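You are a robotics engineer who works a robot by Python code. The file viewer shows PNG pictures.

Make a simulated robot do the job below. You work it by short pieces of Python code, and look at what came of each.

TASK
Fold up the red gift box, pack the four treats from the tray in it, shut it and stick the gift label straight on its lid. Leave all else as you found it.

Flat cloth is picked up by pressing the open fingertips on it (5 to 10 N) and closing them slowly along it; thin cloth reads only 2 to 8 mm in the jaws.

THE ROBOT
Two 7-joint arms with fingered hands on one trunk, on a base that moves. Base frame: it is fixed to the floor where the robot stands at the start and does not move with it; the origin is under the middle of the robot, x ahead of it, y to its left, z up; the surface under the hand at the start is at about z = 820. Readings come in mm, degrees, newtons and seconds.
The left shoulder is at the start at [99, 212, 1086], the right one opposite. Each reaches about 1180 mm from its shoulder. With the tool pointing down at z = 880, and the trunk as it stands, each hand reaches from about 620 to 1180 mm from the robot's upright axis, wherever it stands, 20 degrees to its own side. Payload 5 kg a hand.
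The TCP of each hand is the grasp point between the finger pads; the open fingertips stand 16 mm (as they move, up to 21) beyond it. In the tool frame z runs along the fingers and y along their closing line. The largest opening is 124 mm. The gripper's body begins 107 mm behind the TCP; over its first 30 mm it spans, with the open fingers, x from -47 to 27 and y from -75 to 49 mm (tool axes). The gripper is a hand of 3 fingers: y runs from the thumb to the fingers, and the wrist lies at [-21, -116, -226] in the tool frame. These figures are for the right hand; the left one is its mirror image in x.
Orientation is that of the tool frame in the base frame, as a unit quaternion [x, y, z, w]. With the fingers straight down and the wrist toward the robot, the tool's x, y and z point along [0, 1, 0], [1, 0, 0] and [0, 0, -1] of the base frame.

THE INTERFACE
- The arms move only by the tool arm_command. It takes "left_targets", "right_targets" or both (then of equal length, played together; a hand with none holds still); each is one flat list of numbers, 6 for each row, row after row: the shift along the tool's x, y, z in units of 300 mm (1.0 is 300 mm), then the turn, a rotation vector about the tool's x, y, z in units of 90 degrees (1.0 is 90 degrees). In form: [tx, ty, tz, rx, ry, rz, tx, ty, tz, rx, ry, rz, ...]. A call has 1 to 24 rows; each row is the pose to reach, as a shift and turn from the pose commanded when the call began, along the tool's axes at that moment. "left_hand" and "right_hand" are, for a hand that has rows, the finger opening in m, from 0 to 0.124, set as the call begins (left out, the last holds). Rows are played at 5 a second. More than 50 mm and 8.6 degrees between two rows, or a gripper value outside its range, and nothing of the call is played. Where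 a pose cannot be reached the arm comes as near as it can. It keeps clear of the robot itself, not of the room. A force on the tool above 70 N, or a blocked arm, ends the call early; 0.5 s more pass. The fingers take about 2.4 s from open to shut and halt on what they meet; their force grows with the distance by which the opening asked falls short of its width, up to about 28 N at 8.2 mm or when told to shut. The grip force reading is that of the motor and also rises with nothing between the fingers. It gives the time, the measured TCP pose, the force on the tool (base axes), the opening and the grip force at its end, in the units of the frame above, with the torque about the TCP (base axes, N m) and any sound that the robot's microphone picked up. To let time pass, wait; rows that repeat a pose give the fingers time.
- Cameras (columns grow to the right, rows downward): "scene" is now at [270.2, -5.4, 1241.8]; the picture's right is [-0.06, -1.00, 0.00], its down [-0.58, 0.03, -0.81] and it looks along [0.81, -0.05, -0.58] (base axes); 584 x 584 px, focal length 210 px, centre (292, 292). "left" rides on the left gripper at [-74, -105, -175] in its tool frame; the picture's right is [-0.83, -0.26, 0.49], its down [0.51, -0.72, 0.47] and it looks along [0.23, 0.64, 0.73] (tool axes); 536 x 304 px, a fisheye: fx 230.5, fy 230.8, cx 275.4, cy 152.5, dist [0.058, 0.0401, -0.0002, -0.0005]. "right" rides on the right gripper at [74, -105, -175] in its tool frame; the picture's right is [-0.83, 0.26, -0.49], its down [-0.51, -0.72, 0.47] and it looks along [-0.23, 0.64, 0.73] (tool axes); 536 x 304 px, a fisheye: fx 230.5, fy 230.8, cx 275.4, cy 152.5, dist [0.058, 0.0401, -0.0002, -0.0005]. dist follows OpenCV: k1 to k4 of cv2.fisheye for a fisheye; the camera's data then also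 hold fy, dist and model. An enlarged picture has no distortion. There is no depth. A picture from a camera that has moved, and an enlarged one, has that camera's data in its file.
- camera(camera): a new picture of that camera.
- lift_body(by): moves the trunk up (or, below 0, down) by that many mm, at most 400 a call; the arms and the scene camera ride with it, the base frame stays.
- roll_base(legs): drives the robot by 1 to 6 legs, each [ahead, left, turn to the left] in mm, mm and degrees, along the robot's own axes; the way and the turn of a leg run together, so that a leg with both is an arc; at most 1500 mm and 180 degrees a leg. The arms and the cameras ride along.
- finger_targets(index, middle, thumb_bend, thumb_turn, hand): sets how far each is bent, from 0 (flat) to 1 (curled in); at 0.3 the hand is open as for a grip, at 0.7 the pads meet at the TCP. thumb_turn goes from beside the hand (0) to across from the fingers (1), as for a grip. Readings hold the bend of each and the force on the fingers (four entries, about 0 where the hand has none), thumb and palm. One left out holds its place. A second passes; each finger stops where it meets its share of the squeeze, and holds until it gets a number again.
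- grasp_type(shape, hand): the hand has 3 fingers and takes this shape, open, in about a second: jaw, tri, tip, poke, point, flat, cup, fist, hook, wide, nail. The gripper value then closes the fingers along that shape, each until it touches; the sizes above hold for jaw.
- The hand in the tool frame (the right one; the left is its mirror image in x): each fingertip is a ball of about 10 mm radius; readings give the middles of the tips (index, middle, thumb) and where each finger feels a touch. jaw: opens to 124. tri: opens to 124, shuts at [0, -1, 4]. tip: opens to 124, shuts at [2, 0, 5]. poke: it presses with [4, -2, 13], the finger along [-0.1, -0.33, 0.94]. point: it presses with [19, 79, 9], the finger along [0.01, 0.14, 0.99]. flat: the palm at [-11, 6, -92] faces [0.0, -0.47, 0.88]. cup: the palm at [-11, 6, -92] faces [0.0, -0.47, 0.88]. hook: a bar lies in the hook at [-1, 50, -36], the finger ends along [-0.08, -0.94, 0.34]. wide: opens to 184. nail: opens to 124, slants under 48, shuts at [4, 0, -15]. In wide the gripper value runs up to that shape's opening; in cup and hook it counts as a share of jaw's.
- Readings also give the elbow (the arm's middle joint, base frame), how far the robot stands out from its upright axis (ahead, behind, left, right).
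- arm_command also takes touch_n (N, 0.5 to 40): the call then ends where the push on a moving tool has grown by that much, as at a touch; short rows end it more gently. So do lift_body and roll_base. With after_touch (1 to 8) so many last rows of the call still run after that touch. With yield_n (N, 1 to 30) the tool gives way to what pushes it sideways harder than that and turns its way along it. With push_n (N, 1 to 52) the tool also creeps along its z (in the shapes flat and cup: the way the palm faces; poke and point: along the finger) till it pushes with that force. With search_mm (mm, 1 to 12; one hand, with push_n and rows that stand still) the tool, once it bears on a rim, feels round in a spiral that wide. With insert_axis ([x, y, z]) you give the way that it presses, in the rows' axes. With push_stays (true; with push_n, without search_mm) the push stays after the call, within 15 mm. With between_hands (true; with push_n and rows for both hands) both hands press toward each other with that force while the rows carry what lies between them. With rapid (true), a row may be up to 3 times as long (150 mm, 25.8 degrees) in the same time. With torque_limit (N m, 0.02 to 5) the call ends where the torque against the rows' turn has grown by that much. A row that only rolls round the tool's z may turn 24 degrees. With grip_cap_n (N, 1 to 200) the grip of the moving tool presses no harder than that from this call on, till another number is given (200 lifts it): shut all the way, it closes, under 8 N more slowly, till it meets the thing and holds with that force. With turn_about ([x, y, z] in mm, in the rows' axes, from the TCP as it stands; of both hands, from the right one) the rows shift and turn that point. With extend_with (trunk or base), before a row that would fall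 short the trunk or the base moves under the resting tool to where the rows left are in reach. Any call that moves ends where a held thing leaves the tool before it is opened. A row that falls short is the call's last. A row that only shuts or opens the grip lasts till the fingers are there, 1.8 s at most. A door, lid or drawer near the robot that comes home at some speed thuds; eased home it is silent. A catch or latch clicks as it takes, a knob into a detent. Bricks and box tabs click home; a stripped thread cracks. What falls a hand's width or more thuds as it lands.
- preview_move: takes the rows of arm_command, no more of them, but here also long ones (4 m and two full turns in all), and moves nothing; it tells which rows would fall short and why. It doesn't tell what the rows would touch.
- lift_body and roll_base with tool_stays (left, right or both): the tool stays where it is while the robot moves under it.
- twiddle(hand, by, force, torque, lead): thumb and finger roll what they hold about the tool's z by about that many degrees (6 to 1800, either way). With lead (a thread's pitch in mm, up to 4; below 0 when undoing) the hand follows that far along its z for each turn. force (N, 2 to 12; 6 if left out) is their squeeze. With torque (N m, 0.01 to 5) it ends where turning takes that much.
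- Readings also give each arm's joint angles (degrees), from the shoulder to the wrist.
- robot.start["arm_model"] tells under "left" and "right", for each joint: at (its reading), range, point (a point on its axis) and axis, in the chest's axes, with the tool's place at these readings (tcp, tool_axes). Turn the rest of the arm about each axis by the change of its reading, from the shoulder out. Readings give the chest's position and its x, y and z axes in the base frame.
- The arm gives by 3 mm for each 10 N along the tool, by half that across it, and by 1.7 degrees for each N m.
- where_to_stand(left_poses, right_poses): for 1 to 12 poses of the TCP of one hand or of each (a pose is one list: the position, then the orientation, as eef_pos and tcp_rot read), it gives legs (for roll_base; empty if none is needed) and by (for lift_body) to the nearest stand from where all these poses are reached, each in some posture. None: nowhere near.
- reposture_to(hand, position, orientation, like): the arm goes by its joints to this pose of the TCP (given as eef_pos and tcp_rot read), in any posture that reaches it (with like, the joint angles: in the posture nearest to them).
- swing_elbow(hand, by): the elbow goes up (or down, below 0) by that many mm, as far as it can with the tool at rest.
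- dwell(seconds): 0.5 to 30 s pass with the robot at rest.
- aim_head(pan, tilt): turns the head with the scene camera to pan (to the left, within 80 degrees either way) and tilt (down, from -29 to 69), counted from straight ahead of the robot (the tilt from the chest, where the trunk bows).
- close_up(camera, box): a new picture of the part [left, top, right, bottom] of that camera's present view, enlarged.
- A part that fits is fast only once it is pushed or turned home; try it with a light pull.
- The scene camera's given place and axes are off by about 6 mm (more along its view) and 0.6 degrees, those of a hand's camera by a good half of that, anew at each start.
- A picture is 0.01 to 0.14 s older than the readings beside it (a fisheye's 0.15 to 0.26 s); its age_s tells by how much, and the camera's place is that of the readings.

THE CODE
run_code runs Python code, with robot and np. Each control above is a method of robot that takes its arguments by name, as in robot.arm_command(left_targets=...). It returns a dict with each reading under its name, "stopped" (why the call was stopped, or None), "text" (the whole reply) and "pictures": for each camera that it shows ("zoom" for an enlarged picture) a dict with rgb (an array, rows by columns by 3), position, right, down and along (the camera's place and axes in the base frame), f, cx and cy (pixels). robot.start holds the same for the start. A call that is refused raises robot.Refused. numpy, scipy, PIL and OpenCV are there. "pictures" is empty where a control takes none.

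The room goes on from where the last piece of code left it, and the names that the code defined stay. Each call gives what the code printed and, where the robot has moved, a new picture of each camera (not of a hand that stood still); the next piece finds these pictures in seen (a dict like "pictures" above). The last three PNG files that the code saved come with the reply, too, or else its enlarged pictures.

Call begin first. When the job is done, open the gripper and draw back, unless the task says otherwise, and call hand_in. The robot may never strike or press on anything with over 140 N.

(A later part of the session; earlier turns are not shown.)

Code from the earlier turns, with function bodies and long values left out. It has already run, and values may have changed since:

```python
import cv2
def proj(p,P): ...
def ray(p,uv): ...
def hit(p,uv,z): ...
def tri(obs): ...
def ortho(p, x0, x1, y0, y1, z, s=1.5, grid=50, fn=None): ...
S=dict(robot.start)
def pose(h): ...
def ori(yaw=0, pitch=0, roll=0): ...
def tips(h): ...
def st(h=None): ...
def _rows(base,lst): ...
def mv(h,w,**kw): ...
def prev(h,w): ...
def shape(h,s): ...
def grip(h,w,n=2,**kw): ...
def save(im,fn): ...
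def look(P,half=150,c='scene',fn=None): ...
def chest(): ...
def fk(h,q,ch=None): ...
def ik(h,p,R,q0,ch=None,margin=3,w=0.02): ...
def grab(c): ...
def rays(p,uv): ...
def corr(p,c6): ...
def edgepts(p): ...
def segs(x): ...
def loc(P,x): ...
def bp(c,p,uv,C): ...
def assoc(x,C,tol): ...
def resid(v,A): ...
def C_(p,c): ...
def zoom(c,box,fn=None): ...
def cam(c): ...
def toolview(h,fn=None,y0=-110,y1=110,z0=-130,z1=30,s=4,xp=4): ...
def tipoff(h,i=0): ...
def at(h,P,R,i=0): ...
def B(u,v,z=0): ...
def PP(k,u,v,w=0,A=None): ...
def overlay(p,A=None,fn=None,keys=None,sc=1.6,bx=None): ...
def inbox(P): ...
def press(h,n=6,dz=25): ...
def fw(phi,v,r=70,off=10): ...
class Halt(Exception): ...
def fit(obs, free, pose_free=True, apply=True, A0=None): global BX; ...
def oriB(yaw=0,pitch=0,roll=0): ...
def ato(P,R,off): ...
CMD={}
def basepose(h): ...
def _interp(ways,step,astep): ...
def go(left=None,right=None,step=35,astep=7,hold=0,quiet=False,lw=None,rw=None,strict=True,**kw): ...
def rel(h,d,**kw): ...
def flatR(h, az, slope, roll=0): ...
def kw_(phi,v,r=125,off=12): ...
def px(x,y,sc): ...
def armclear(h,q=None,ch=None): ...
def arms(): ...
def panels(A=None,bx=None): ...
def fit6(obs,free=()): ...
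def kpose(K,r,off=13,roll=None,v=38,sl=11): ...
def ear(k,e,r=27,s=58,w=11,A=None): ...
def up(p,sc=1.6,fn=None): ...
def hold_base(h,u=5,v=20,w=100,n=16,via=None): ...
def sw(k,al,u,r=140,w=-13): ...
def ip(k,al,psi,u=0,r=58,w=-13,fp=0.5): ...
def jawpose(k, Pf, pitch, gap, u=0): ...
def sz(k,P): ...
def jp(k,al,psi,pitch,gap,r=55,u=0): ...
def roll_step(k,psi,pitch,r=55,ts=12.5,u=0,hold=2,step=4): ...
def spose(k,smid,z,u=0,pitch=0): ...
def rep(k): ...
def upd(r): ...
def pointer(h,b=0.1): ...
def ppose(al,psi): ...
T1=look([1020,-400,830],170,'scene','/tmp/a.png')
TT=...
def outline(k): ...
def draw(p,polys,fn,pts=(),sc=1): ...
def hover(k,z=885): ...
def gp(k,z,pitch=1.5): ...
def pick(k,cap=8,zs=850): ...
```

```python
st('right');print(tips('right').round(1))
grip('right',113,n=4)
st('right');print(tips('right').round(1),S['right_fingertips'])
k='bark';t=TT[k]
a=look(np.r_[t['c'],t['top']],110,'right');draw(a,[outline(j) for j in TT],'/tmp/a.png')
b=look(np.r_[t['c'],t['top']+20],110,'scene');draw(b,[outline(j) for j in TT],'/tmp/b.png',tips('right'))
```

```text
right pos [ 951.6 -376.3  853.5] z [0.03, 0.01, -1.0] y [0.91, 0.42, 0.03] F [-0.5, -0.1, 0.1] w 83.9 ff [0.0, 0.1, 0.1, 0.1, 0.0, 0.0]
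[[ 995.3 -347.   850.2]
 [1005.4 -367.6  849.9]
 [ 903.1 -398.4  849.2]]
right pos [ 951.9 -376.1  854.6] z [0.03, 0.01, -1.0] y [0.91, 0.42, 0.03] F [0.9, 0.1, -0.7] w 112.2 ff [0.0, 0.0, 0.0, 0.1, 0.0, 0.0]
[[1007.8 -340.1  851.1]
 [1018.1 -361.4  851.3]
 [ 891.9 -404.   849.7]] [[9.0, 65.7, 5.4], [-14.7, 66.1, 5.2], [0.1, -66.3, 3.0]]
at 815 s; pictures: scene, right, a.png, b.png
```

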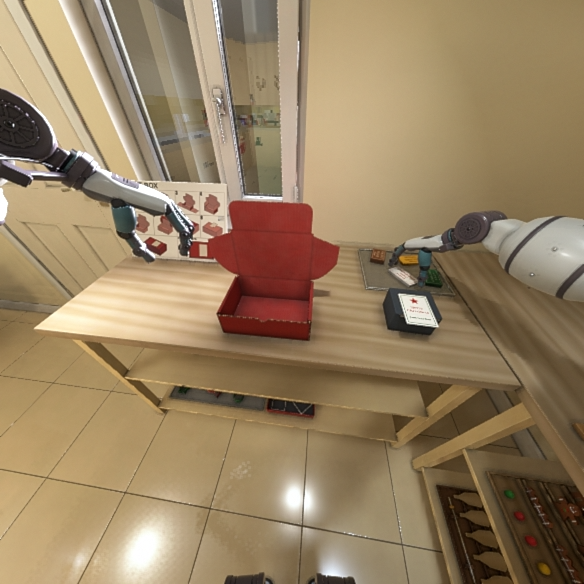

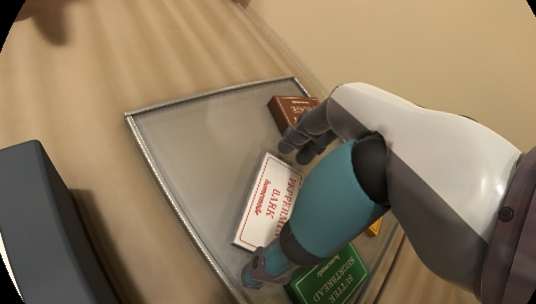

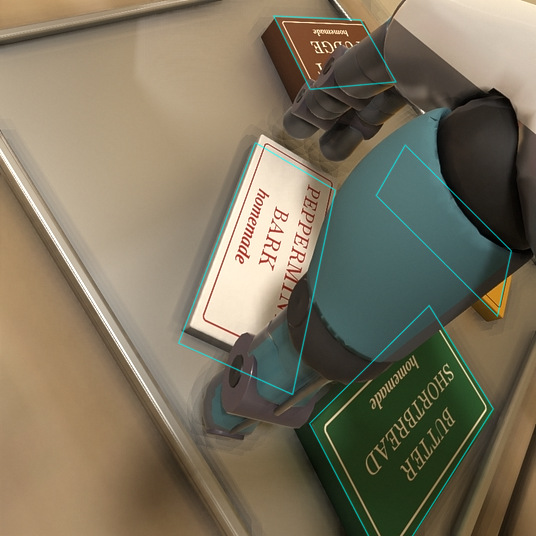

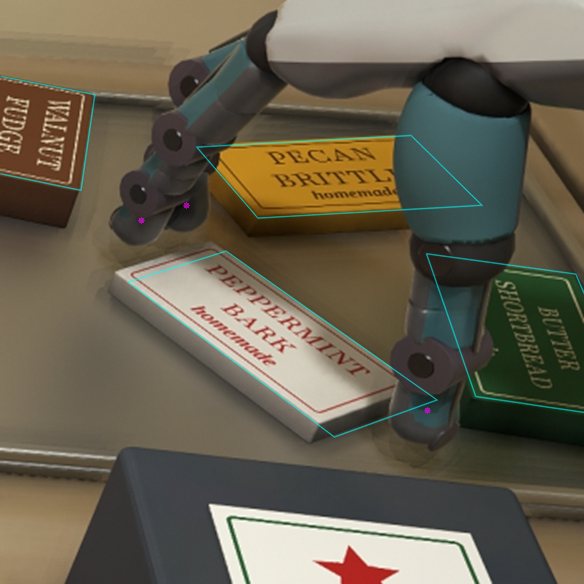

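```python
Q=np.array([hit(b,uv,834) for uv in ((114,272),(212,243),(415,391),(315,427))]);print(Q.round(1),Q.mean(0))
Q2=np.array([hit(a,uv,834) for uv in ((261,135),(190,331))]);print(Q2.round(1))
TT['bark']['c']=tuple(Q.mean(0)[:2])
grip('right',118,n=3)
go(right=[gp('bark',850)],quiet=True)
r=go(right=[gp('bark',830)],quiet=True,step=2,touch_n=4)
print(r['stopped']);st('right');print(tips('right').round(1))
r=mv('right',pose('right'),hold=6,push_n=4)
print(tips('right').round(1));print(r['text'])
b=look(np.r_[t['c'],t['top']+10],90,'scene');draw(b,[outline(j) for j in TT],'/tmp/b.png',tips('right'))
```

```text
[[ 995.9 -330.5  834. ]
 [1016.9 -377.4  834. ]
 [ 922.1 -419.1  834. ]
 [ 900.6 -373.1  834. ]] [ 958.9 -375.   834. ]
[[ 996.1 -332.7  834. ]
 [ 901.4 -378.   834. ]]
stopped in row 8 (right hand): the force on the tool changed by as much as was asked; the commanded pose now lies on the row's line, as far along as the tool got
right pos [ 958.7 -374.6  840.8] z [0.02, 0.01, -1.0] y [0.91, 0.42, 0.02] F [0.3, 0.1, 1.6] w 117.1 ff [0.0, 0.0, 0.0, 0.0, 1.0, 0.0]
[[1017.  -337.7  837.4]
 [1027.1 -359.   838.1]
 [ 895.6 -403.9  836.3]]
right pos [ 957.8 -373.9  841.4] z [0.01, 0.0, -1.0] y [0.91, 0.42, 0.01] F [-1.1, -0.3, 5.3] w 116.4 ff [0.0, 5.1, 0.0, 0.0, 0.4, 0.1]
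[[1016.1 -337.1  837.2]
 [1025.9 -359.4  837.6]
 [ 895.2 -402.8  837.7]]
time: 820.9
left_eef_pos: [739.5, 328.0, 1061.4]
left_tcp_rot: [0.967, 0.257, 0.0, 0.0]
left_ft_force: [0.0, -1.1, -0.1]
left_mean force: [0.16, -0.37, 0.05]
left_wrist_torque: [0.0, -0.01, 0.0]
left_gripper_width: 48.9
left_gripper_force: 0.1
left_shape: jaw
left_bend: [0.54, 0.54, 0.55, 1.0]
left_finger forces: [0.1, 0.0, 0.0, 0.0, 0.1, 0.0]
left_fingertips: [[-7.8, 34.2, 5.4], [15.7, 33.4, 4.7], [-0.5, -36.1, 2.2]]
left_joint angles: [100.7, 66.2, -48.6, 110.2, 101.4, -78.2, -18.6]
left_elbow: [369.7, 677.0, 1114.1]
right_eef_pos: [957.8, -373.9, 841.4]
right_tcp_rot: [0.539, 0.843, 0.005, 0.004]
right_ft_force: [-1.1, -0.3, 5.3]
right_mean force: [-0.43, 0.15, 4.44]
right_wrist_torque: [0.04, -0.33, -0.02]
right_gripper_width: 116.4
right_gripper_force: 0.1
right_shape: jaw
right_bend: [0.32, 0.32, 0.33, 0.97]
right_finger forces: [0.0, 5.1, 0.0, 0.0, 0.4, 0.1]
right_fingertips: [[8.9, 68.3, 5.1], [-15.4, 67.9, 4.7], [0.1, -69.0, 2.8]]
right_touch: [-, [-12.2, 71.0, 16.5], [-0.2, -69.9, 13.4]]
right_joint angles: [105.6, 58.6, -78.0, 79.6, 85.4, -48.8, -5.5]
right_elbow: [431.1, -562.6, 1096.6]
right joints allow a turn about the tool's z of: [190.0, -100.0]
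trunk travel left (down, up): [-361.0, 202.0]
robot x, y, heading: [76.6, 34.4, 0.3]
stands out: [976.0, 282.0, 731.0, 682.0]
chest position: [144.1, 34.4, 1179.7]
chest axes: [[0.8487, 0.005, -0.5288], [-0.0061, 1.0, -0.0003], [0.5288, 0.0035, 0.8487]]
head pan, tilt: [0.0, 41.9]
at 821 s; pictures: scene, right, b.png
```

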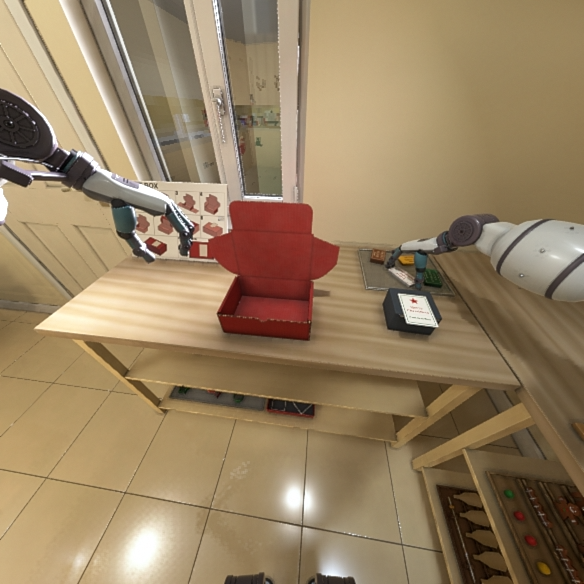

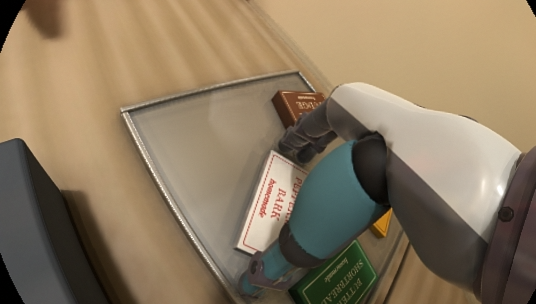

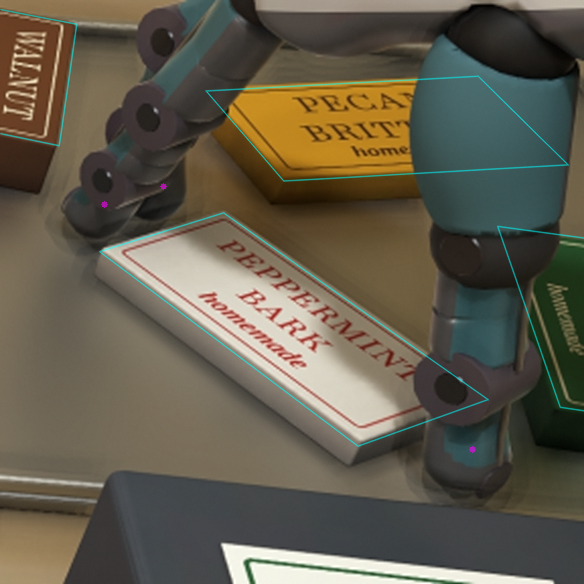

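```python
r=grip('right',85,n=8,grip_cap_n=10,push_n=3)
CMD.pop('right',None)
st('right');print(tips('right').round(1),S['right_touch'],S['right_gripper_force'])
try:
    rel('right',(0,0,24),step=4,quiet=True,hold=2)
except Halt as e: print(e)
st('right');print(S['right_touch'])
look(pose('right')[0],110,'right','/tmp/a.png');look(pose('right')[0],100,'scene','/tmp/b.png')
```

```text
right pos [ 956.9 -373.3  841.9] z [0.02, 0.01, -1.0] y [0.91, 0.42, 0.02] F [0.2, -0.9, 3.8] w 106.6 ff [4.8, 2.6, 0.0, 0.0, 8.8, 0.1]
[[1005.4 -340.4  837.6]
 [1015.8 -362.4  838.5]
 [ 899.6 -401.   835.1]] [[9.2, 50.3, 6.4], [-14.2, 50.6, 3.9], [-0.3, -56.6, 4.4]] 9.9
right pos [ 957.7 -374.2  863.3] z [0.03, 0.01, -1.0] y [0.91, 0.42, 0.03] F [1.2, 1.5, -0.3] w 103.7 ff [4.8, 2.5, 0.0, 0.0, 7.3, 0.1]
[[9.3, 50.7, 4.6], [-15.2, 49.7, 5.6], [0.2, -54.7, 2.5]]
at 824 s; pictures: scene, right, a.png, b.png
```

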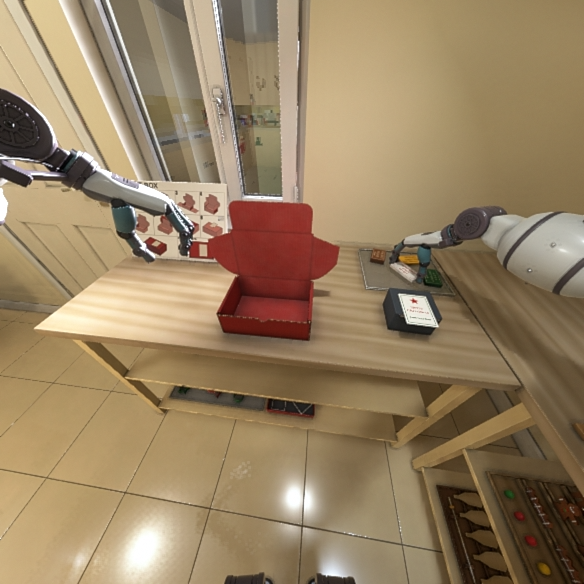

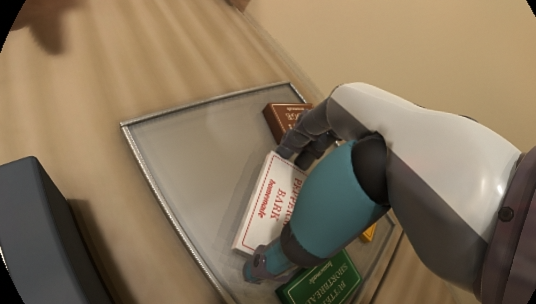

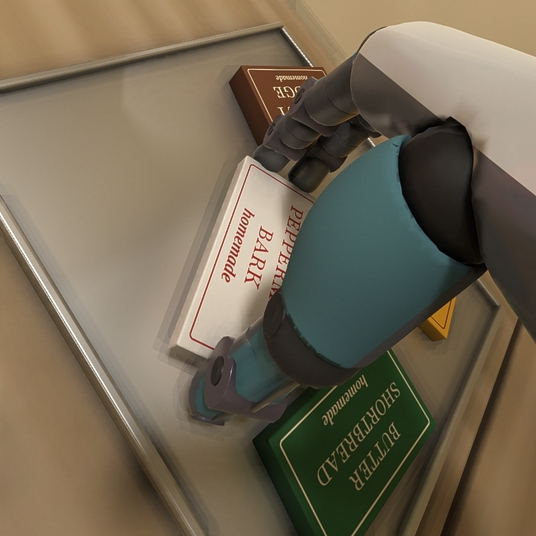

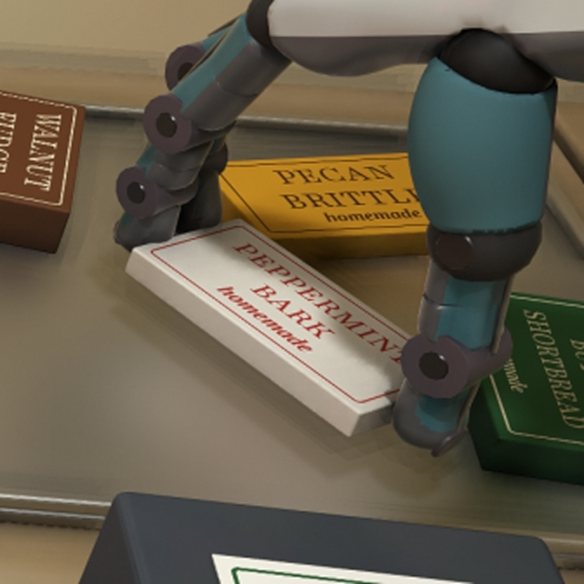

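```python
def carry():
    p,R=basepose('right')
    Rb=oriB(88,1.5)
    go(right=[(np.r_[p[:2],950],R)],quiet=True,step=18)
    go(right=[((800,-290,955),ori(60,1.5)),((745,-130,955),Rb),(B(3,-40,135),Rb),(B(5,0,125),Rb)],quiet=True,step=28,astep=6)
    st('right');arms()
carry()
overlay(cam('scene'),fn='/tmp/a.png');overlay(cam('right'),fn='/tmp/b.png')
```

```text
right pos [771.5 103.5 944. ] z [0.0, 0.03, -1.0] y [0.12, 0.99, 0.03] F [-0.6, 0.5, -0.3] w 102.2 ff [5.1, 2.5, 0.1, 0.1, 7.5, 0.0]
left q [100.5, 66.2, -48.7, 110.2, 101.3, -78.1, -18.6] elbow [372.9, 675.0, 1114.3] clear table/disp (327, 736)
right q [112.3, 33.9, -78.0, 102.4, 94.5, -60.7, -17.6] elbow [576.8, -412.3, 1106.9] clear table/disp (212, 163)
at 831 s; pictures: scene, right, a.png, b.png
```

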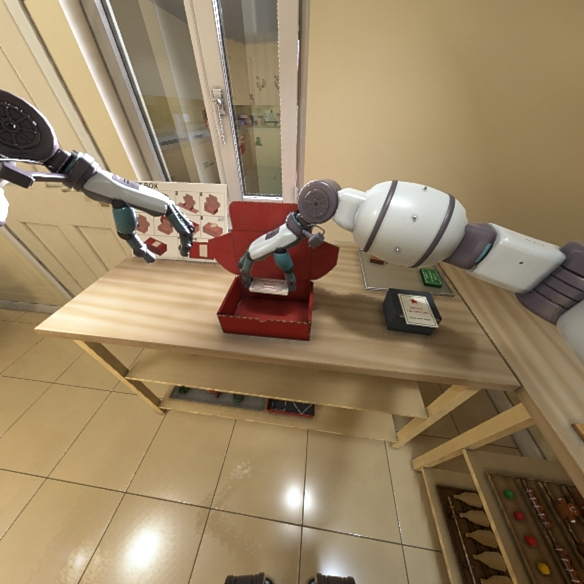

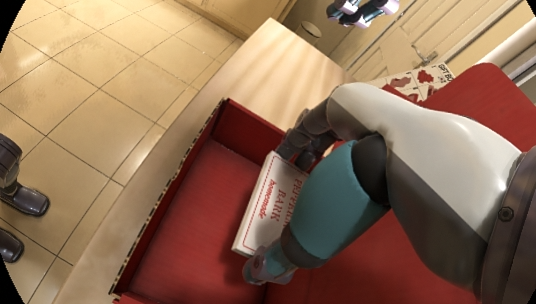

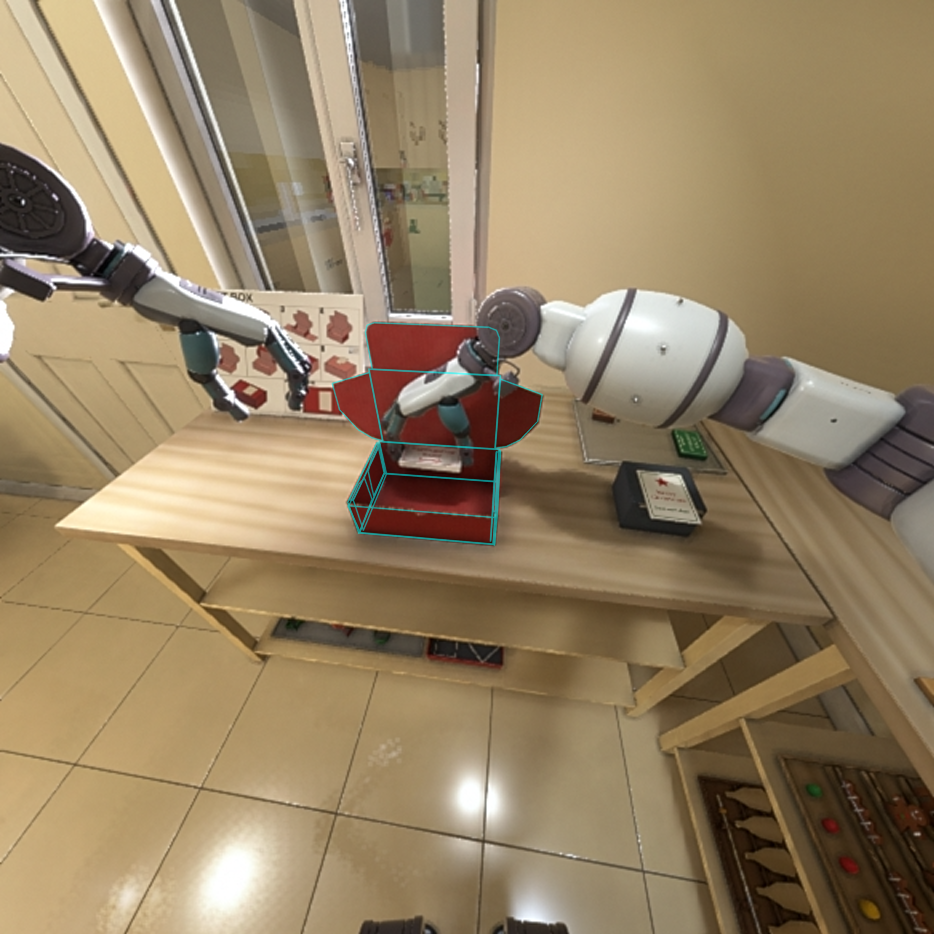

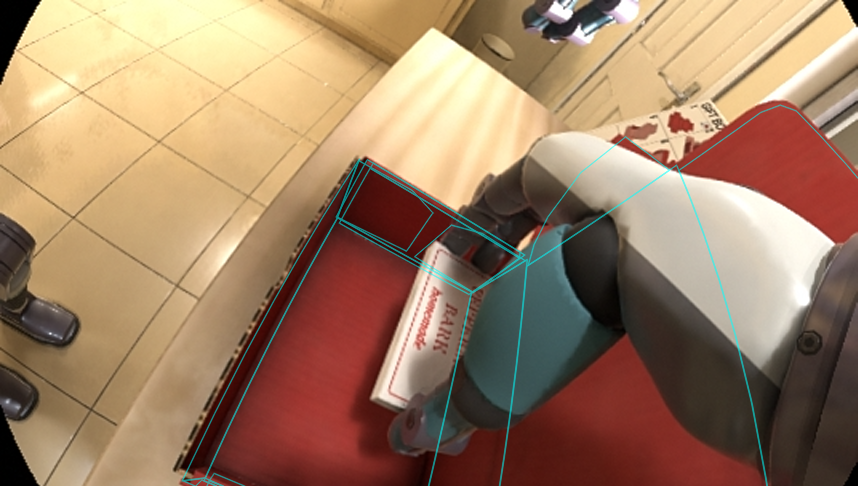

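```python
def place(k,zb):
    # zb: expected B-height of TCP at contact
    Rb=oriB(88,1.5)
    r=go(right=[(B(5,0,zb+10),Rb)],quiet=True,step=5,touch_n=4)
    if r['stopped']: st('right');raise Halt('early touch')
    r=go(right=[(B(5,0,zb-8),Rb)],quiet=True,step=2,touch_n=2.5)
    print(r['stopped']);st('right');print(inbox(pose('right')[0]))
    if inbox(pose('right')[0])[2]>zb+6: raise Halt('high')
    grip('right',min(120,TT[k]['L']+16),n=4)
    go(right=[(B(5,0,135),Rb)],quiet=True,step=15)
    st('right')
place('bark',19)
overlay(cam('right'),fn='/tmp/b.png')
```

```text
stopped in row 7 (right hand): the force on the tool changed by as much as was asked; the commanded pose now lies on the row's line, as far along as the tool got
right pos [770.5 103.  839. ] z [0.01, 0.03, -1.0] y [0.12, 0.99, 0.03] F [0.9, -0.5, 0.7] w 104.6 ff [5.2, 2.2, 0.0, 0.1, 8.4, 0.0]
[ 5.7 -1.5 18.5]
right pos [768.2 104.9 954.1] z [0.01, 0.02, -1.0] y [0.12, 0.99, 0.02] F [0.9, -0.5, 0.6] w 115.3 ff [0.0, 0.0, 0.0, 0.0, 0.0, 0.0]
at 845 s; pictures: scene, right, b.png
```

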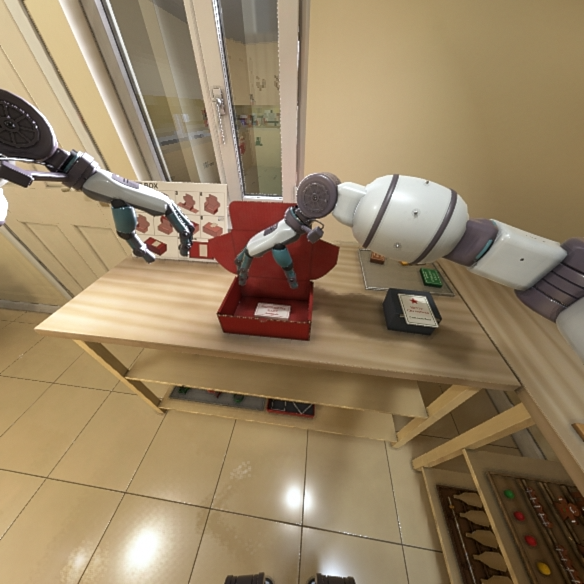

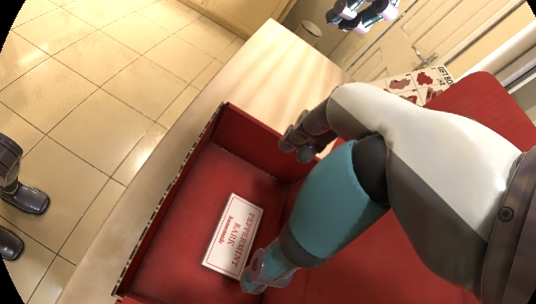

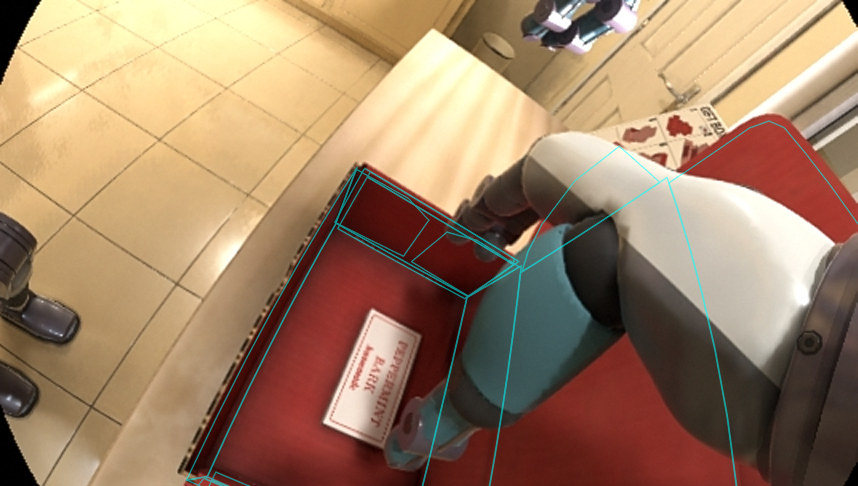

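```python
def back():
    Rb=oriB(88,1.5)
    go(right=[(B(3,-40,140),Rb),((745,-130,965),Rb),((800,-290,975),ori(55,1.5))],quiet=True,step=35)
def hover(k,z=885):
    t=TT[k]
    go(right=[gp(k,965),gp(k,z)],rw=min(120,t['L']+18),quiet=True,hold=1)
    st('right');print(tips('right').round(1))
    a=look(np.r_[t['c'],t['top']],110,'right');draw(a,[outline(j) for j in TT],'/tmp/a.png')
    b=look(np.r_[t['c'],t['top']+20],110,'scene');draw(b,[outline(j) for j in TT],'/tmp/b.png',tips('right'))
    return a,b
DONE={'bark':TT.pop('bark')}
back();a,b=hover('short');arms()
```

```text
right pos [ 952.2 -469.1  888.3] z [0.03, -0.01, -1.0] y [0.97, -0.23, 0.03] F [0.6, 0.2, 0.6] w 108.5 ff [0.1, 0.1, 0.0, 0.0, 0.0, 0.1]
[[1017.9 -475.2  884.4]
 [1011.7 -498.4  885.8]
 [ 887.5 -453.6  882.7]]
left q [100.6, 66.2, -48.6, 110.2, 101.3, -78.2, -18.6] elbow [370.1, 675.9, 1111.5] clear table/disp (327, 735)
right q [108.3, 63.6, -78.0, 85.0, 59.2, -58.3, 41.8] elbow [403.3, -589.8, 1118.0] clear table/disp (211, 171)
at 851 s; pictures: scene, right, a.png, b.png
```

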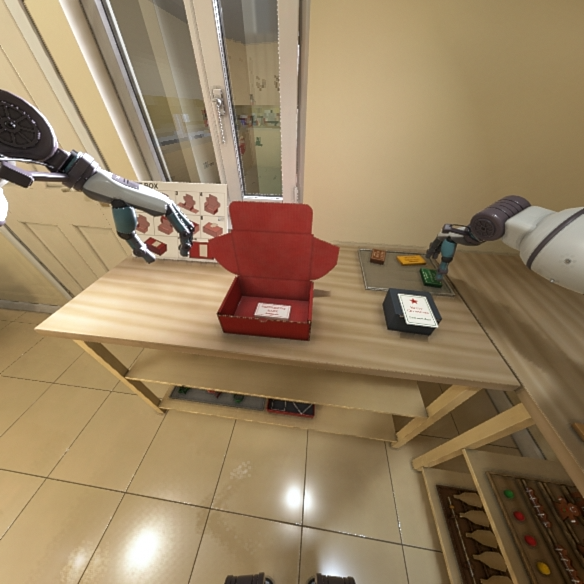

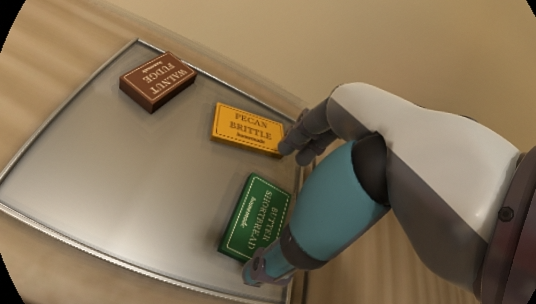

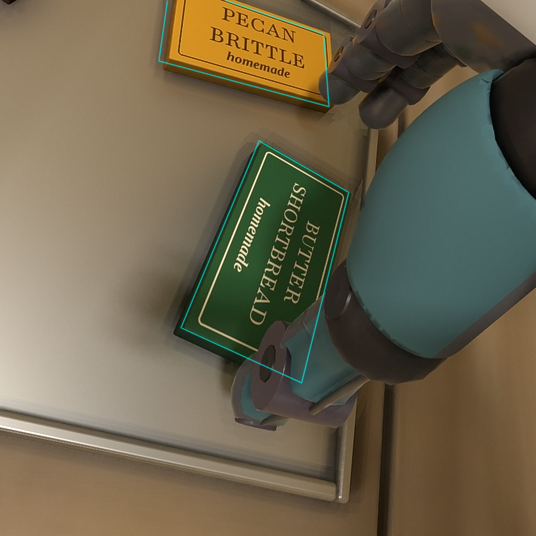

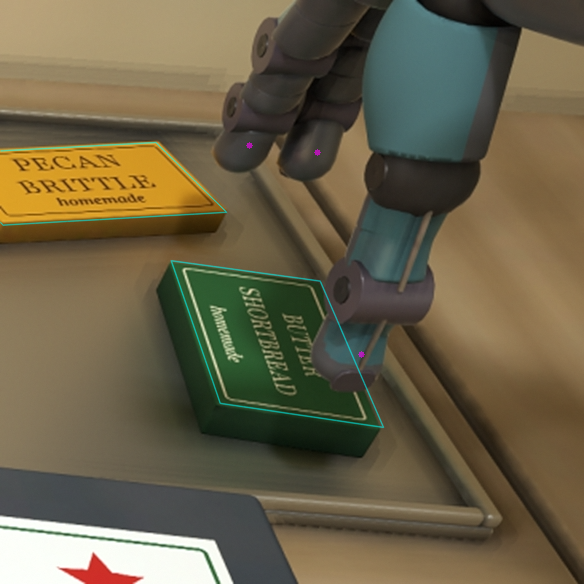

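```python
def pick(k,cap=10,pitch=0.7,w=None):
    t=TT[k]
    go(right=[gp(k,856,pitch)],quiet=True,step=12)
    r=go(right=[gp(k,834,pitch)],quiet=True,step=2.5,touch_n=3.5)
    r=mv('right',pose('right'),hold=3,push_n=3,quiet=True)
    st('right');print(tips('right').round(1))
    if tips('right')[:,2].min()>840: raise Halt('high')
    grip('right',(w or t['L'])-20,n=8,grip_cap_n=cap,push_n=2.5);CMD.pop('right',None)
    st('right');print(S['right_touch'])
    rel('right',(0,0,24),step=4,quiet=True,hold=2)
    st('right')
    look(pose('right')[0],110,'right','/tmp/a.png')
pick('short')
```

```text
right pos [ 953.1 -470.5  841.4] z [0.02, -0.0, -1.0] y [0.97, -0.24, 0.02] F [-0.8, 0.5, 2.0] w 109.1 ff [0.0, 2.3, 0.1, 0.0, 0.5, 0.0]
[[1018.7 -477.   836.6]
 [1012.4 -500.1  837.9]
 [ 888.4 -454.6  836.8]]
right pos [ 952.6 -470.2  842. ] z [0.01, 0.0, -1.0] y [0.97, -0.24, 0.01] F [0.2, -0.6, 2.5] w 89.8 ff [6.2, 4.5, 0.1, 0.0, 12.3, 0.0]
[[9.5, 46.7, 5.5], [-14.6, 49.5, 6.1], [1.1, -50.7, 5.8]]
right pos [ 950.8 -471.9  865.3] z [0.01, -0.0, -1.0] y [0.97, -0.23, 0.01] F [-0.2, 0.1, 0.2] w 89.9 ff [6.9, 3.8, 0.1, 0.1, 10.6, 0.0]
at 859 s; pictures: scene, right, a.png
```

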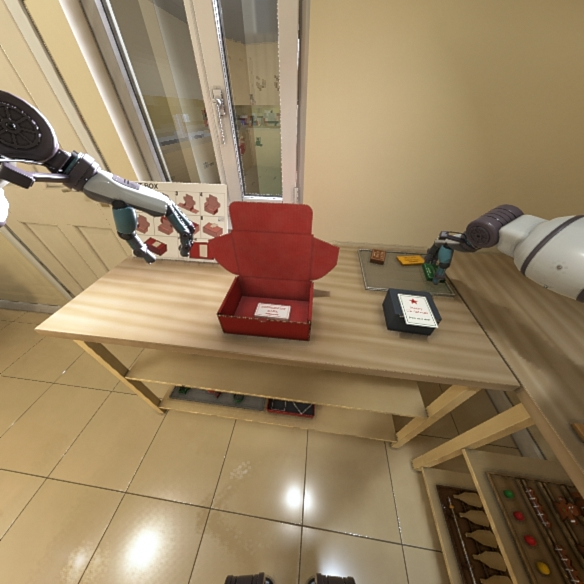

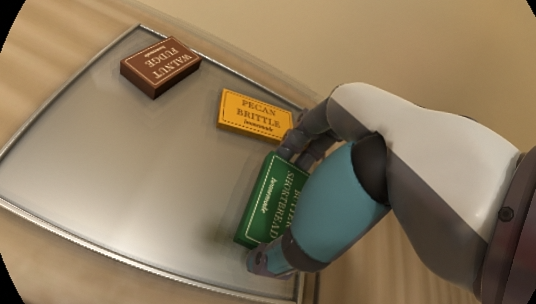

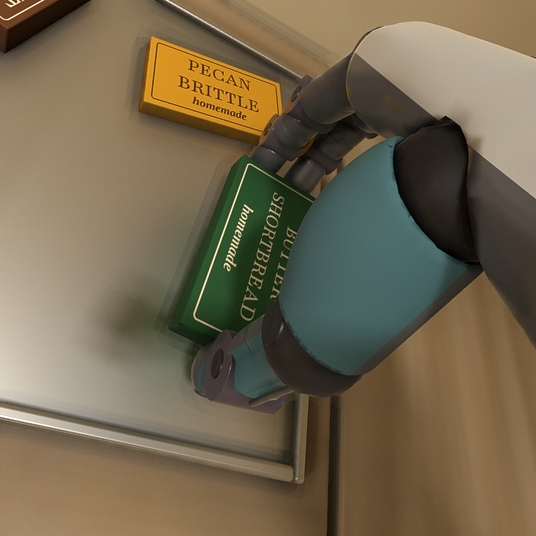

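```python
def carry(pitch=0.7):
    p,R=basepose('right')
    Rb=oriB(88,pitch)
    go(right=[(np.r_[p[:2],950],R)],quiet=True,step=18)
    go(right=[((800,-290,955),ori(55,pitch)),((745,-130,955),Rb),(B(3,-40,135),Rb),(B(5,0,125),Rb)],quiet=True,step=28,astep=6)
def place(k,zb,pitch=0.7):
    Rb=oriB(88,pitch)
    r=go(right=[(B(5,0,zb+10),Rb)],quiet=True,step=5,touch_n=4)
    if r['stopped']: st('right');raise Halt('early touch')
    r=go(right=[(B(5,0,zb-8),Rb)],quiet=True,step=2,touch_n=2.5)
    st('right');print(bool(r['stopped']),inbox(pose('right')[0]))
    if inbox(pose('right')[0])[2]>zb+6: raise Halt('high')
    grip('right',min(120,TT[k]['L']+16),n=4)
    go(right=[(B(5,0,135),Rb)],quiet=True,step=15)
    DONE[k]=TT.pop(k)
    overlay(cam('right'),fn='/tmp/c.png')
carry();place('short',30)
back()
TT['brittle'].update(yaw=6.5,L=54,W=98,c=(1063,-447),top=840)
a,b=hover('brittle');arms()
```

```text
OFF right 5.7 0.2
right pos [767.7 104.2 848.5] z [0.0, 0.01, -1.0] y [0.12, 0.99, 0.01] F [0.2, -0.4, 0.6] w 88.5 ff [6.8, 3.5, 0.1, 0.0, 10.3, 0.0]
True [ 2.8 -0.6 28. ]
right pos [1064.  -445.   883.6] z [0.03, 0.0, -1.0] y [0.99, 0.11, 0.03] F [0.1, -0.1, 0.6] w 72.3 ff [0.1, 0.1, 0.0, 0.1, 0.0, 0.0]
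[[1107.2 -430.9  880.3]
 [1111.9 -454.9  879.5]
 [1017.5 -450.3  877.8]]
left q [100.3, 66.3, -48.7, 110.3, 101.3, -78.0, -18.7] elbow [367.5, 673.7, 1114.2] clear table/disp (328, 735)
right q [110.0, 48.2, -75.6, 57.0, 79.3, -51.8, 2.1] elbow [503.6, -509.9, 1111.1] clear table/disp (206, 161)
at 883 s; pictures: scene, right, c.png, a.png, b.png
```

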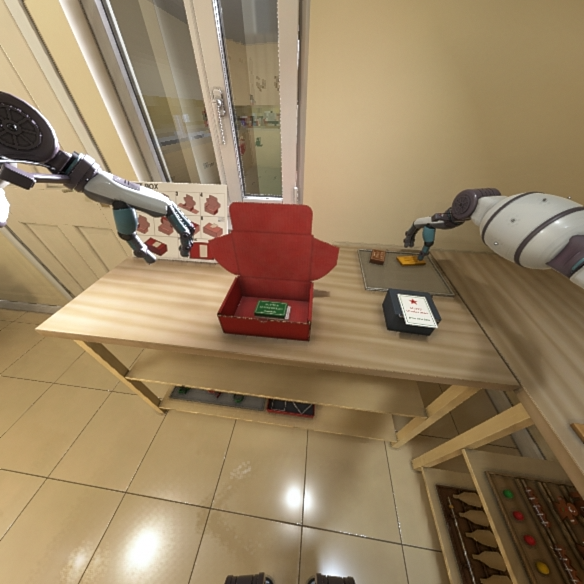

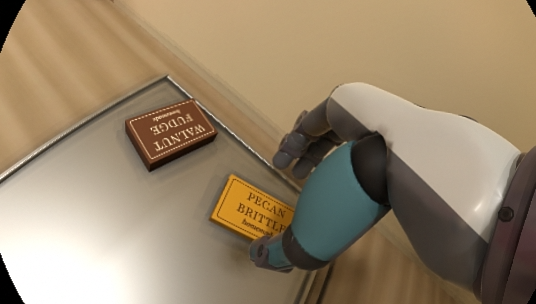

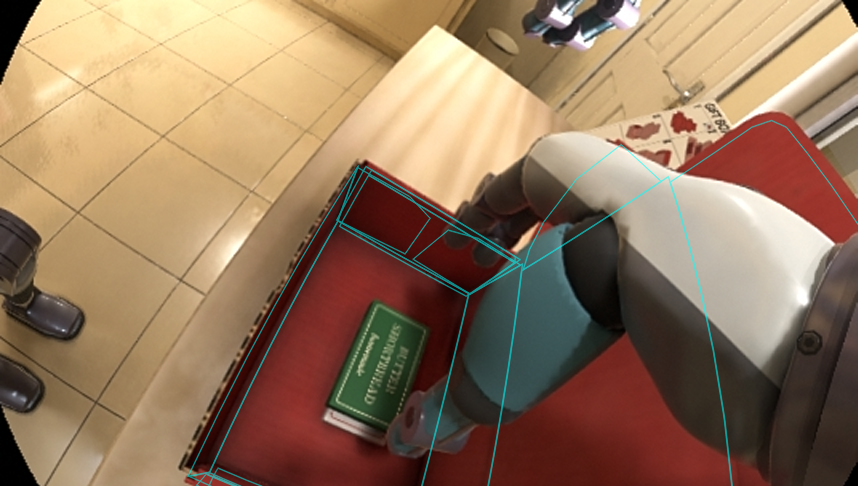

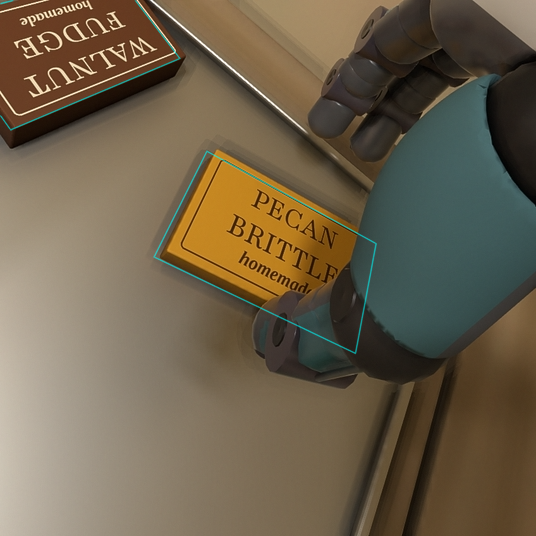

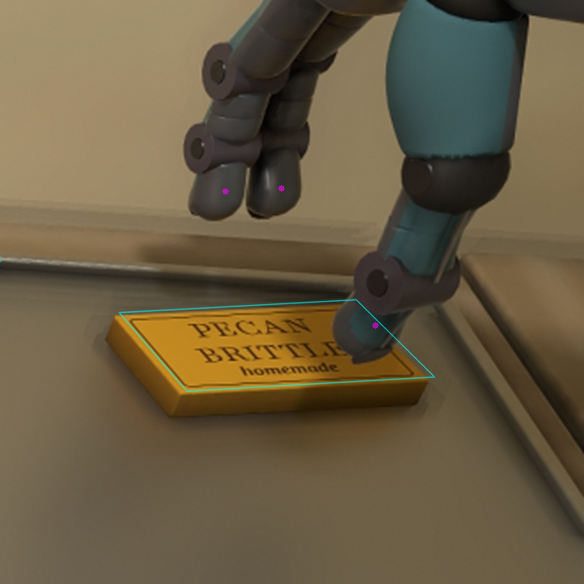

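```python
TT['brittle'].update(c=(1066,-449),top=837)
pick('brittle')
Rb=oriB(0,0.7)
prev('right',[((1060,-445,955),ori(6,0.7)),((800,-290,955),ori(6,0.7)),((735,-130,955),Rb),(B(-5,-40,135),Rb),(B(4,0,125),Rb),(B(4,0,42),Rb)])
print(ik('right',B(4,0,42),Rb,S['right_joint angles']))
```

```text
right pos [1065.2 -447.2  842.5] z [0.01, -0.0, -1.0] y [0.99, 0.12, 0.01] F [0.1, 0.5, 3.2] w 72.1 ff [0.0, 0.0, 0.0, 0.0, 3.0, 0.0]
[[1108.3 -432.9  838.4]
 [1113.1 -456.9  837.7]
 [1018.7 -452.7  837.4]]
right pos [1065.2 -447.   842.7] z [0.01, -0.0, -1.0] y [0.99, 0.12, 0.01] F [0.7, -0.5, 2.2] w 49.5 ff [6.8, 3.6, 0.0, 0.1, 13.4, 0.0]
[[9.1, 25.3, 4.8], [-14.8, 25.9, 4.4], [0.7, -32.3, 6.8]]
right pos [1068.  -447.2  865.5] z [0.01, -0.0, -1.0] y [0.99, 0.12, 0.01] F [-0.1, 0.0, -0.3] w 49.5 ff [6.6, 3.4, 0.1, 0.0, 10.1, 0.0]
every row is in reach
right fingertips at the last pose, as now bent (base frame): [[801.0, 111.0, 856.0], [799.0, 87.0, 857.0], [729.0, 108.0, 857.0]]
(array([100.6,  24.3, -77.5, 113.8,  35.3, -99.1,  84.4]), np.float64(0.03712797823515581), np.float64(0.004835014986932849))
at 891 s; pictures: scene, right, a.png
```

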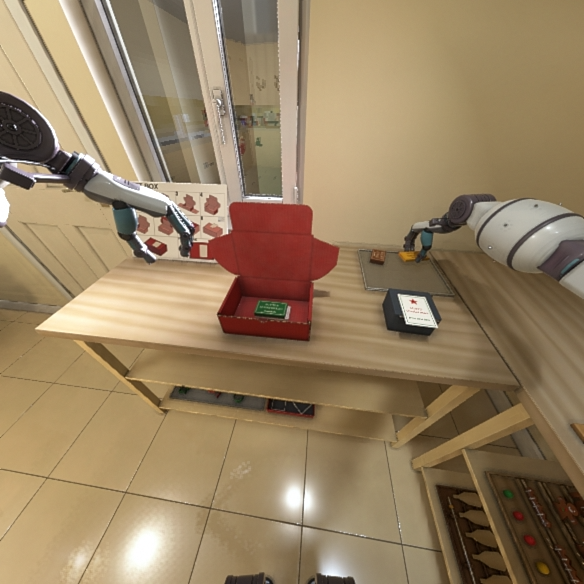

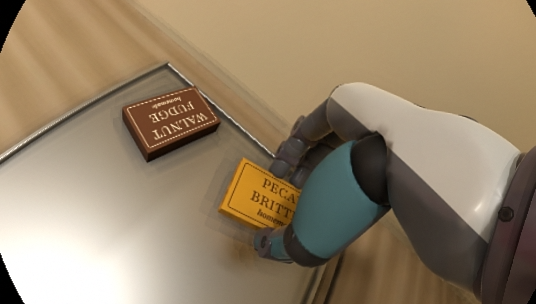

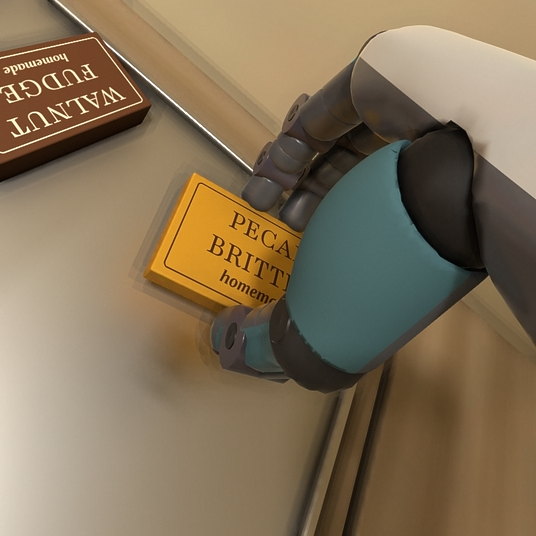

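```python
Rb=oriB(0,0.7)
p,R=basepose('right')
go(right=[(np.r_[p[:2],950],R)],quiet=True,step=18)
go(right=[((800,-290,955),ori(6,0.7)),((735,-130,955),Rb),(B(-8,-40,135),Rb),(B(6,0,125),Rb)],quiet=True,step=28,astep=6,hold=1)
st('right');arms();print(inbox(pose('right')[0]))
r=go(right=[(B(6,0,55),Rb)],quiet=True,step=5,touch_n=4)
print(r['stopped']);st('right');print(inbox(pose('right')[0]))
look(B(5,0,30),120,'right','/tmp/a.png')
```

```text
right pos [771.6 104.1 943.8] z [0.01, -0.0, -1.0] y [1.0, -0.09, 0.01] F [0.1, -0.2, -0.6] w 49.4 ff [6.5, 3.3, 0.1, 0.0, 9.8, 0.0]
left q [100.2, 66.3, -48.9, 110.3, 101.3, -77.9, -18.7] elbow [368.1, 676.3, 1113.6] clear table/disp (328, 734)
right q [113.5, 25.0, -81.6, 114.6, 47.0, -98.4, 88.3] elbow [606.4, -345.3, 1110.8] clear table/disp (217, 156)
[  6.7  -0.3 123.3]
None
right pos [771.7 105.7 874.1] z [0.02, -0.0, -1.0] y [1.0, -0.09, 0.02] F [-0.3, 0.6, -0.4] w 49.5 ff [6.5, 4.0, 0.0, 0.0, 10.0, 0.0]
[ 6.6  1.3 53.6]
at 903 s; pictures: scene, right, a.png
```

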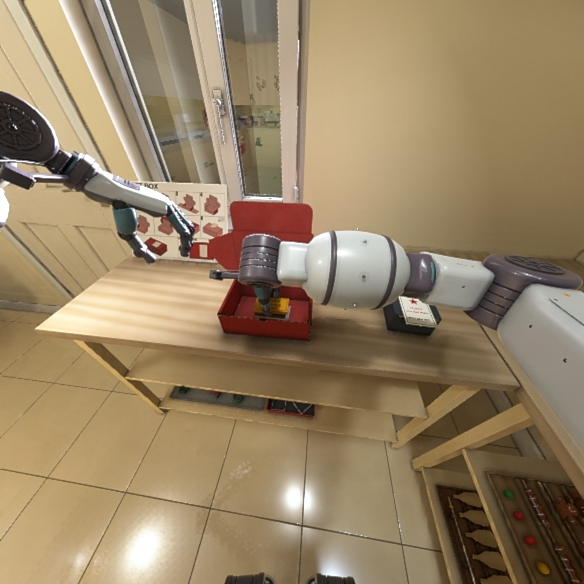

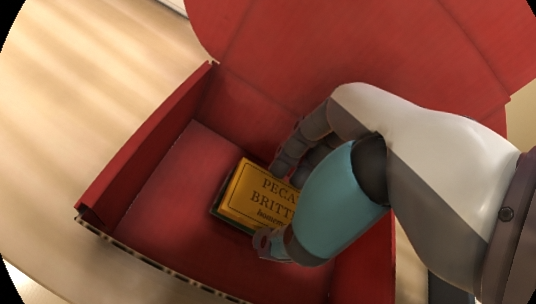

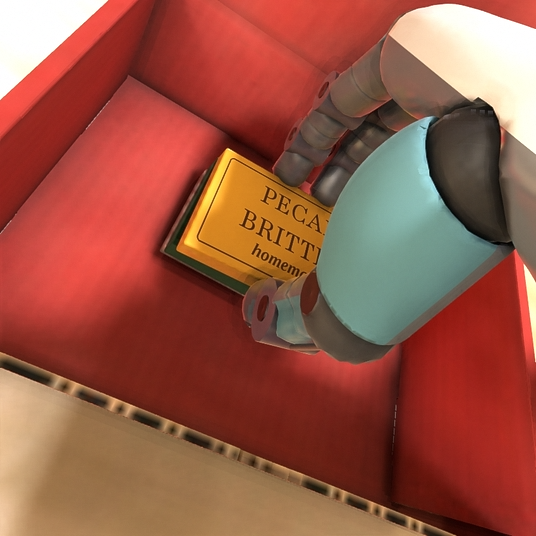

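```python
r=go(right=[(B(6,0,35),Rb)],quiet=True,step=2,touch_n=2.5)
st('right');print(bool(r['stopped']),inbox(pose('right')[0]))
assert inbox(pose('right')[0])[2]<50
grip('right',66,n=4)
go(right=[(B(3,0,135),Rb)],quiet=True,step=15)
DONE['brittle']=TT.pop('brittle')
look(B(5,0,30),130,'right','/tmp/c.png')
go(right=[(B(-12,-40,140),Rb),((730,-130,965),Rb),((800,-290,975),ori(-10,0.7))],quiet=True,step=35)
a,b=hover('fudge');arms()
```

```text
right pos [770.5 103.1 866. ] z [0.01, -0.0, -1.0] y [1.0, -0.09, 0.01] F [0.2, 0.3, 1.0] w 49.5 ff [6.6, 3.9, 0.0, 0.0, 10.2, 0.0]
True [ 5.6 -1.4 45.5]
right pos [1089.5 -318.2  888.3] z [0.03, -0.01, -1.0] y [0.93, -0.37, 0.03] F [0.3, 0.4, 1.3] w 100.3 ff [0.1, 0.1, 0.0, 0.0, 0.0, 0.0]
[[1147.3 -332.9  884.4]
 [1138.9 -355.1  885.2]
 [1032.2 -297.   882.5]]
left q [100.2, 66.3, -48.9, 110.3, 101.2, -77.8, -18.8] elbow [364.4, 676.1, 1114.9] clear table/disp (328, 734)
right q [110.2, 38.5, -76.2, 64.1, 49.4, -66.1, 52.2] elbow [552.8, -446.5, 1102.7] clear table/disp (206, 135)
at 914 s; pictures: scene, right, c.png, a.png, b.png
```

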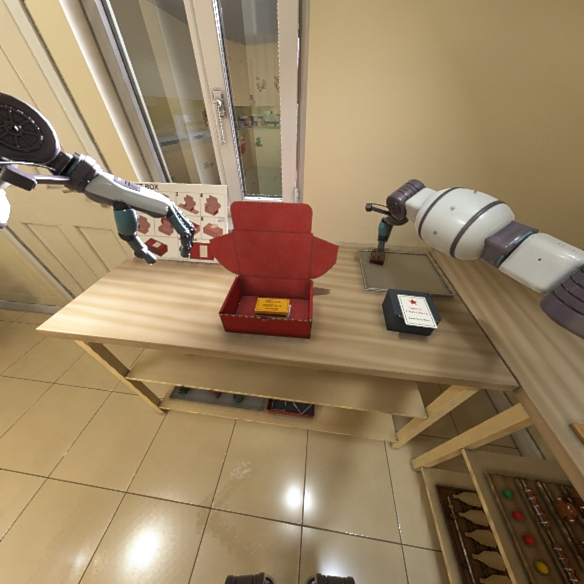

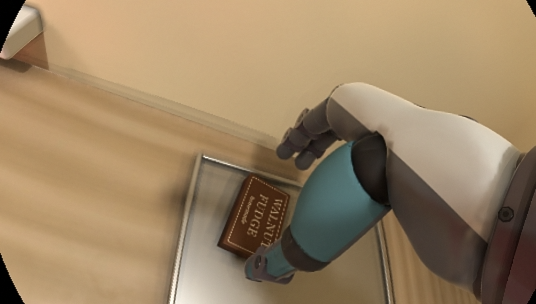

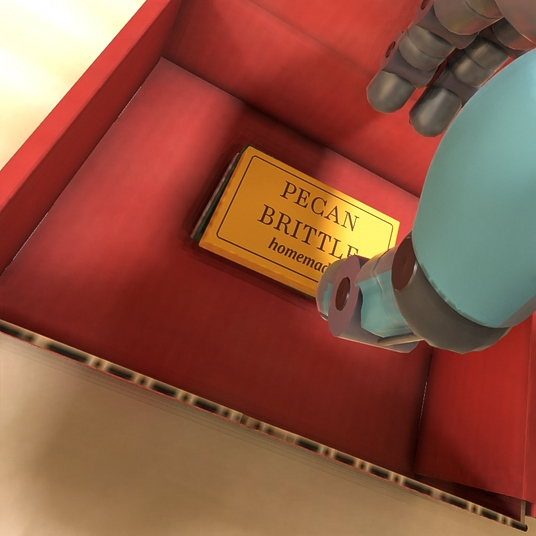

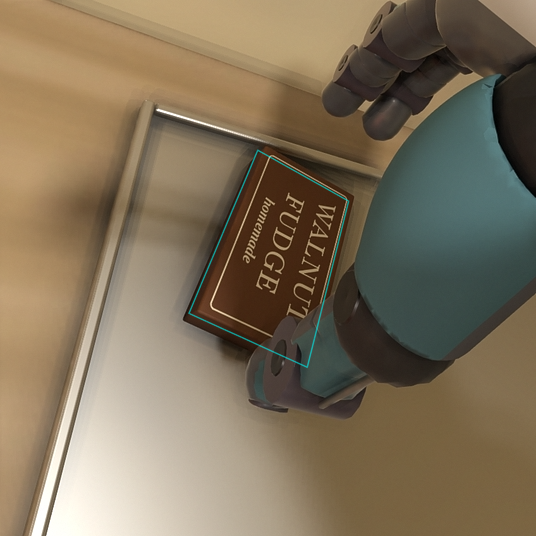

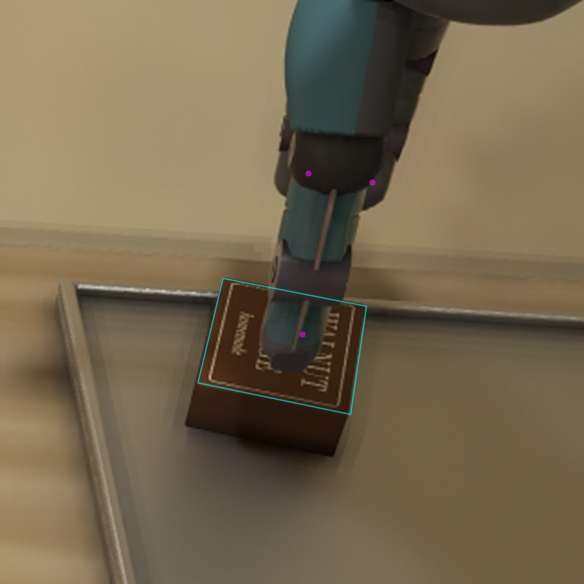

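```python
t=TT['fudge'];t['c']=(1091,-318.5);e=np.array([np.cos(np.radians(t['yaw'])),np.sin(np.radians(t['yaw'])),0])
go(right=[gp('fudge',860,0.7)],quiet=True,step=12)
r=go(right=[gp('fudge',846,0.7)],quiet=True,step=2,touch_n=2.5)
print(r['stopped']);st('right');print(tips('right').round(1))
P,R=gp('fudge',max(847,pose('right')[0][2]+1),0.7)
r=go(right=[(P-e*26,R)],quiet=True,step=3,touch_n=4)
print(r['stopped']);st('right');print(tips('right').round(1))
t['c']=tuple((np.r_[t['c'],0]-e*17)[:2])
a=look(np.r_[t['c'],t['top']],110,'right');draw(a,[outline(j) for j in TT],'/tmp/a.png')
```

```text
None
right pos [1092.4 -318.3  847.6] z [0.01, -0.01, -1.0] y [0.93, -0.37, 0.01] F [0.3, 0.4, 1.5] w 100.3 ff [0.0, 2.1, 0.1, 0.0, 0.1, 0.0]
[[1150.  -333.3  842.6]
 [1141.7 -353.6  844.4]
 [1035.1 -296.8  842.9]]
None
right pos [1068.4 -307.8  848.1] z [0.01, -0.01, -1.0] y [0.93, -0.37, 0.01] F [0.3, 0.4, 0.5] w 100.3 ff [0.2, 0.1, 0.1, 0.0, 0.0, 0.0]
[[1126.  -322.8  843.1]
 [1119.1 -344.2  844.3]
 [1011.1 -286.3  843.4]]
at 920 s; pictures: scene, right, a.png
```

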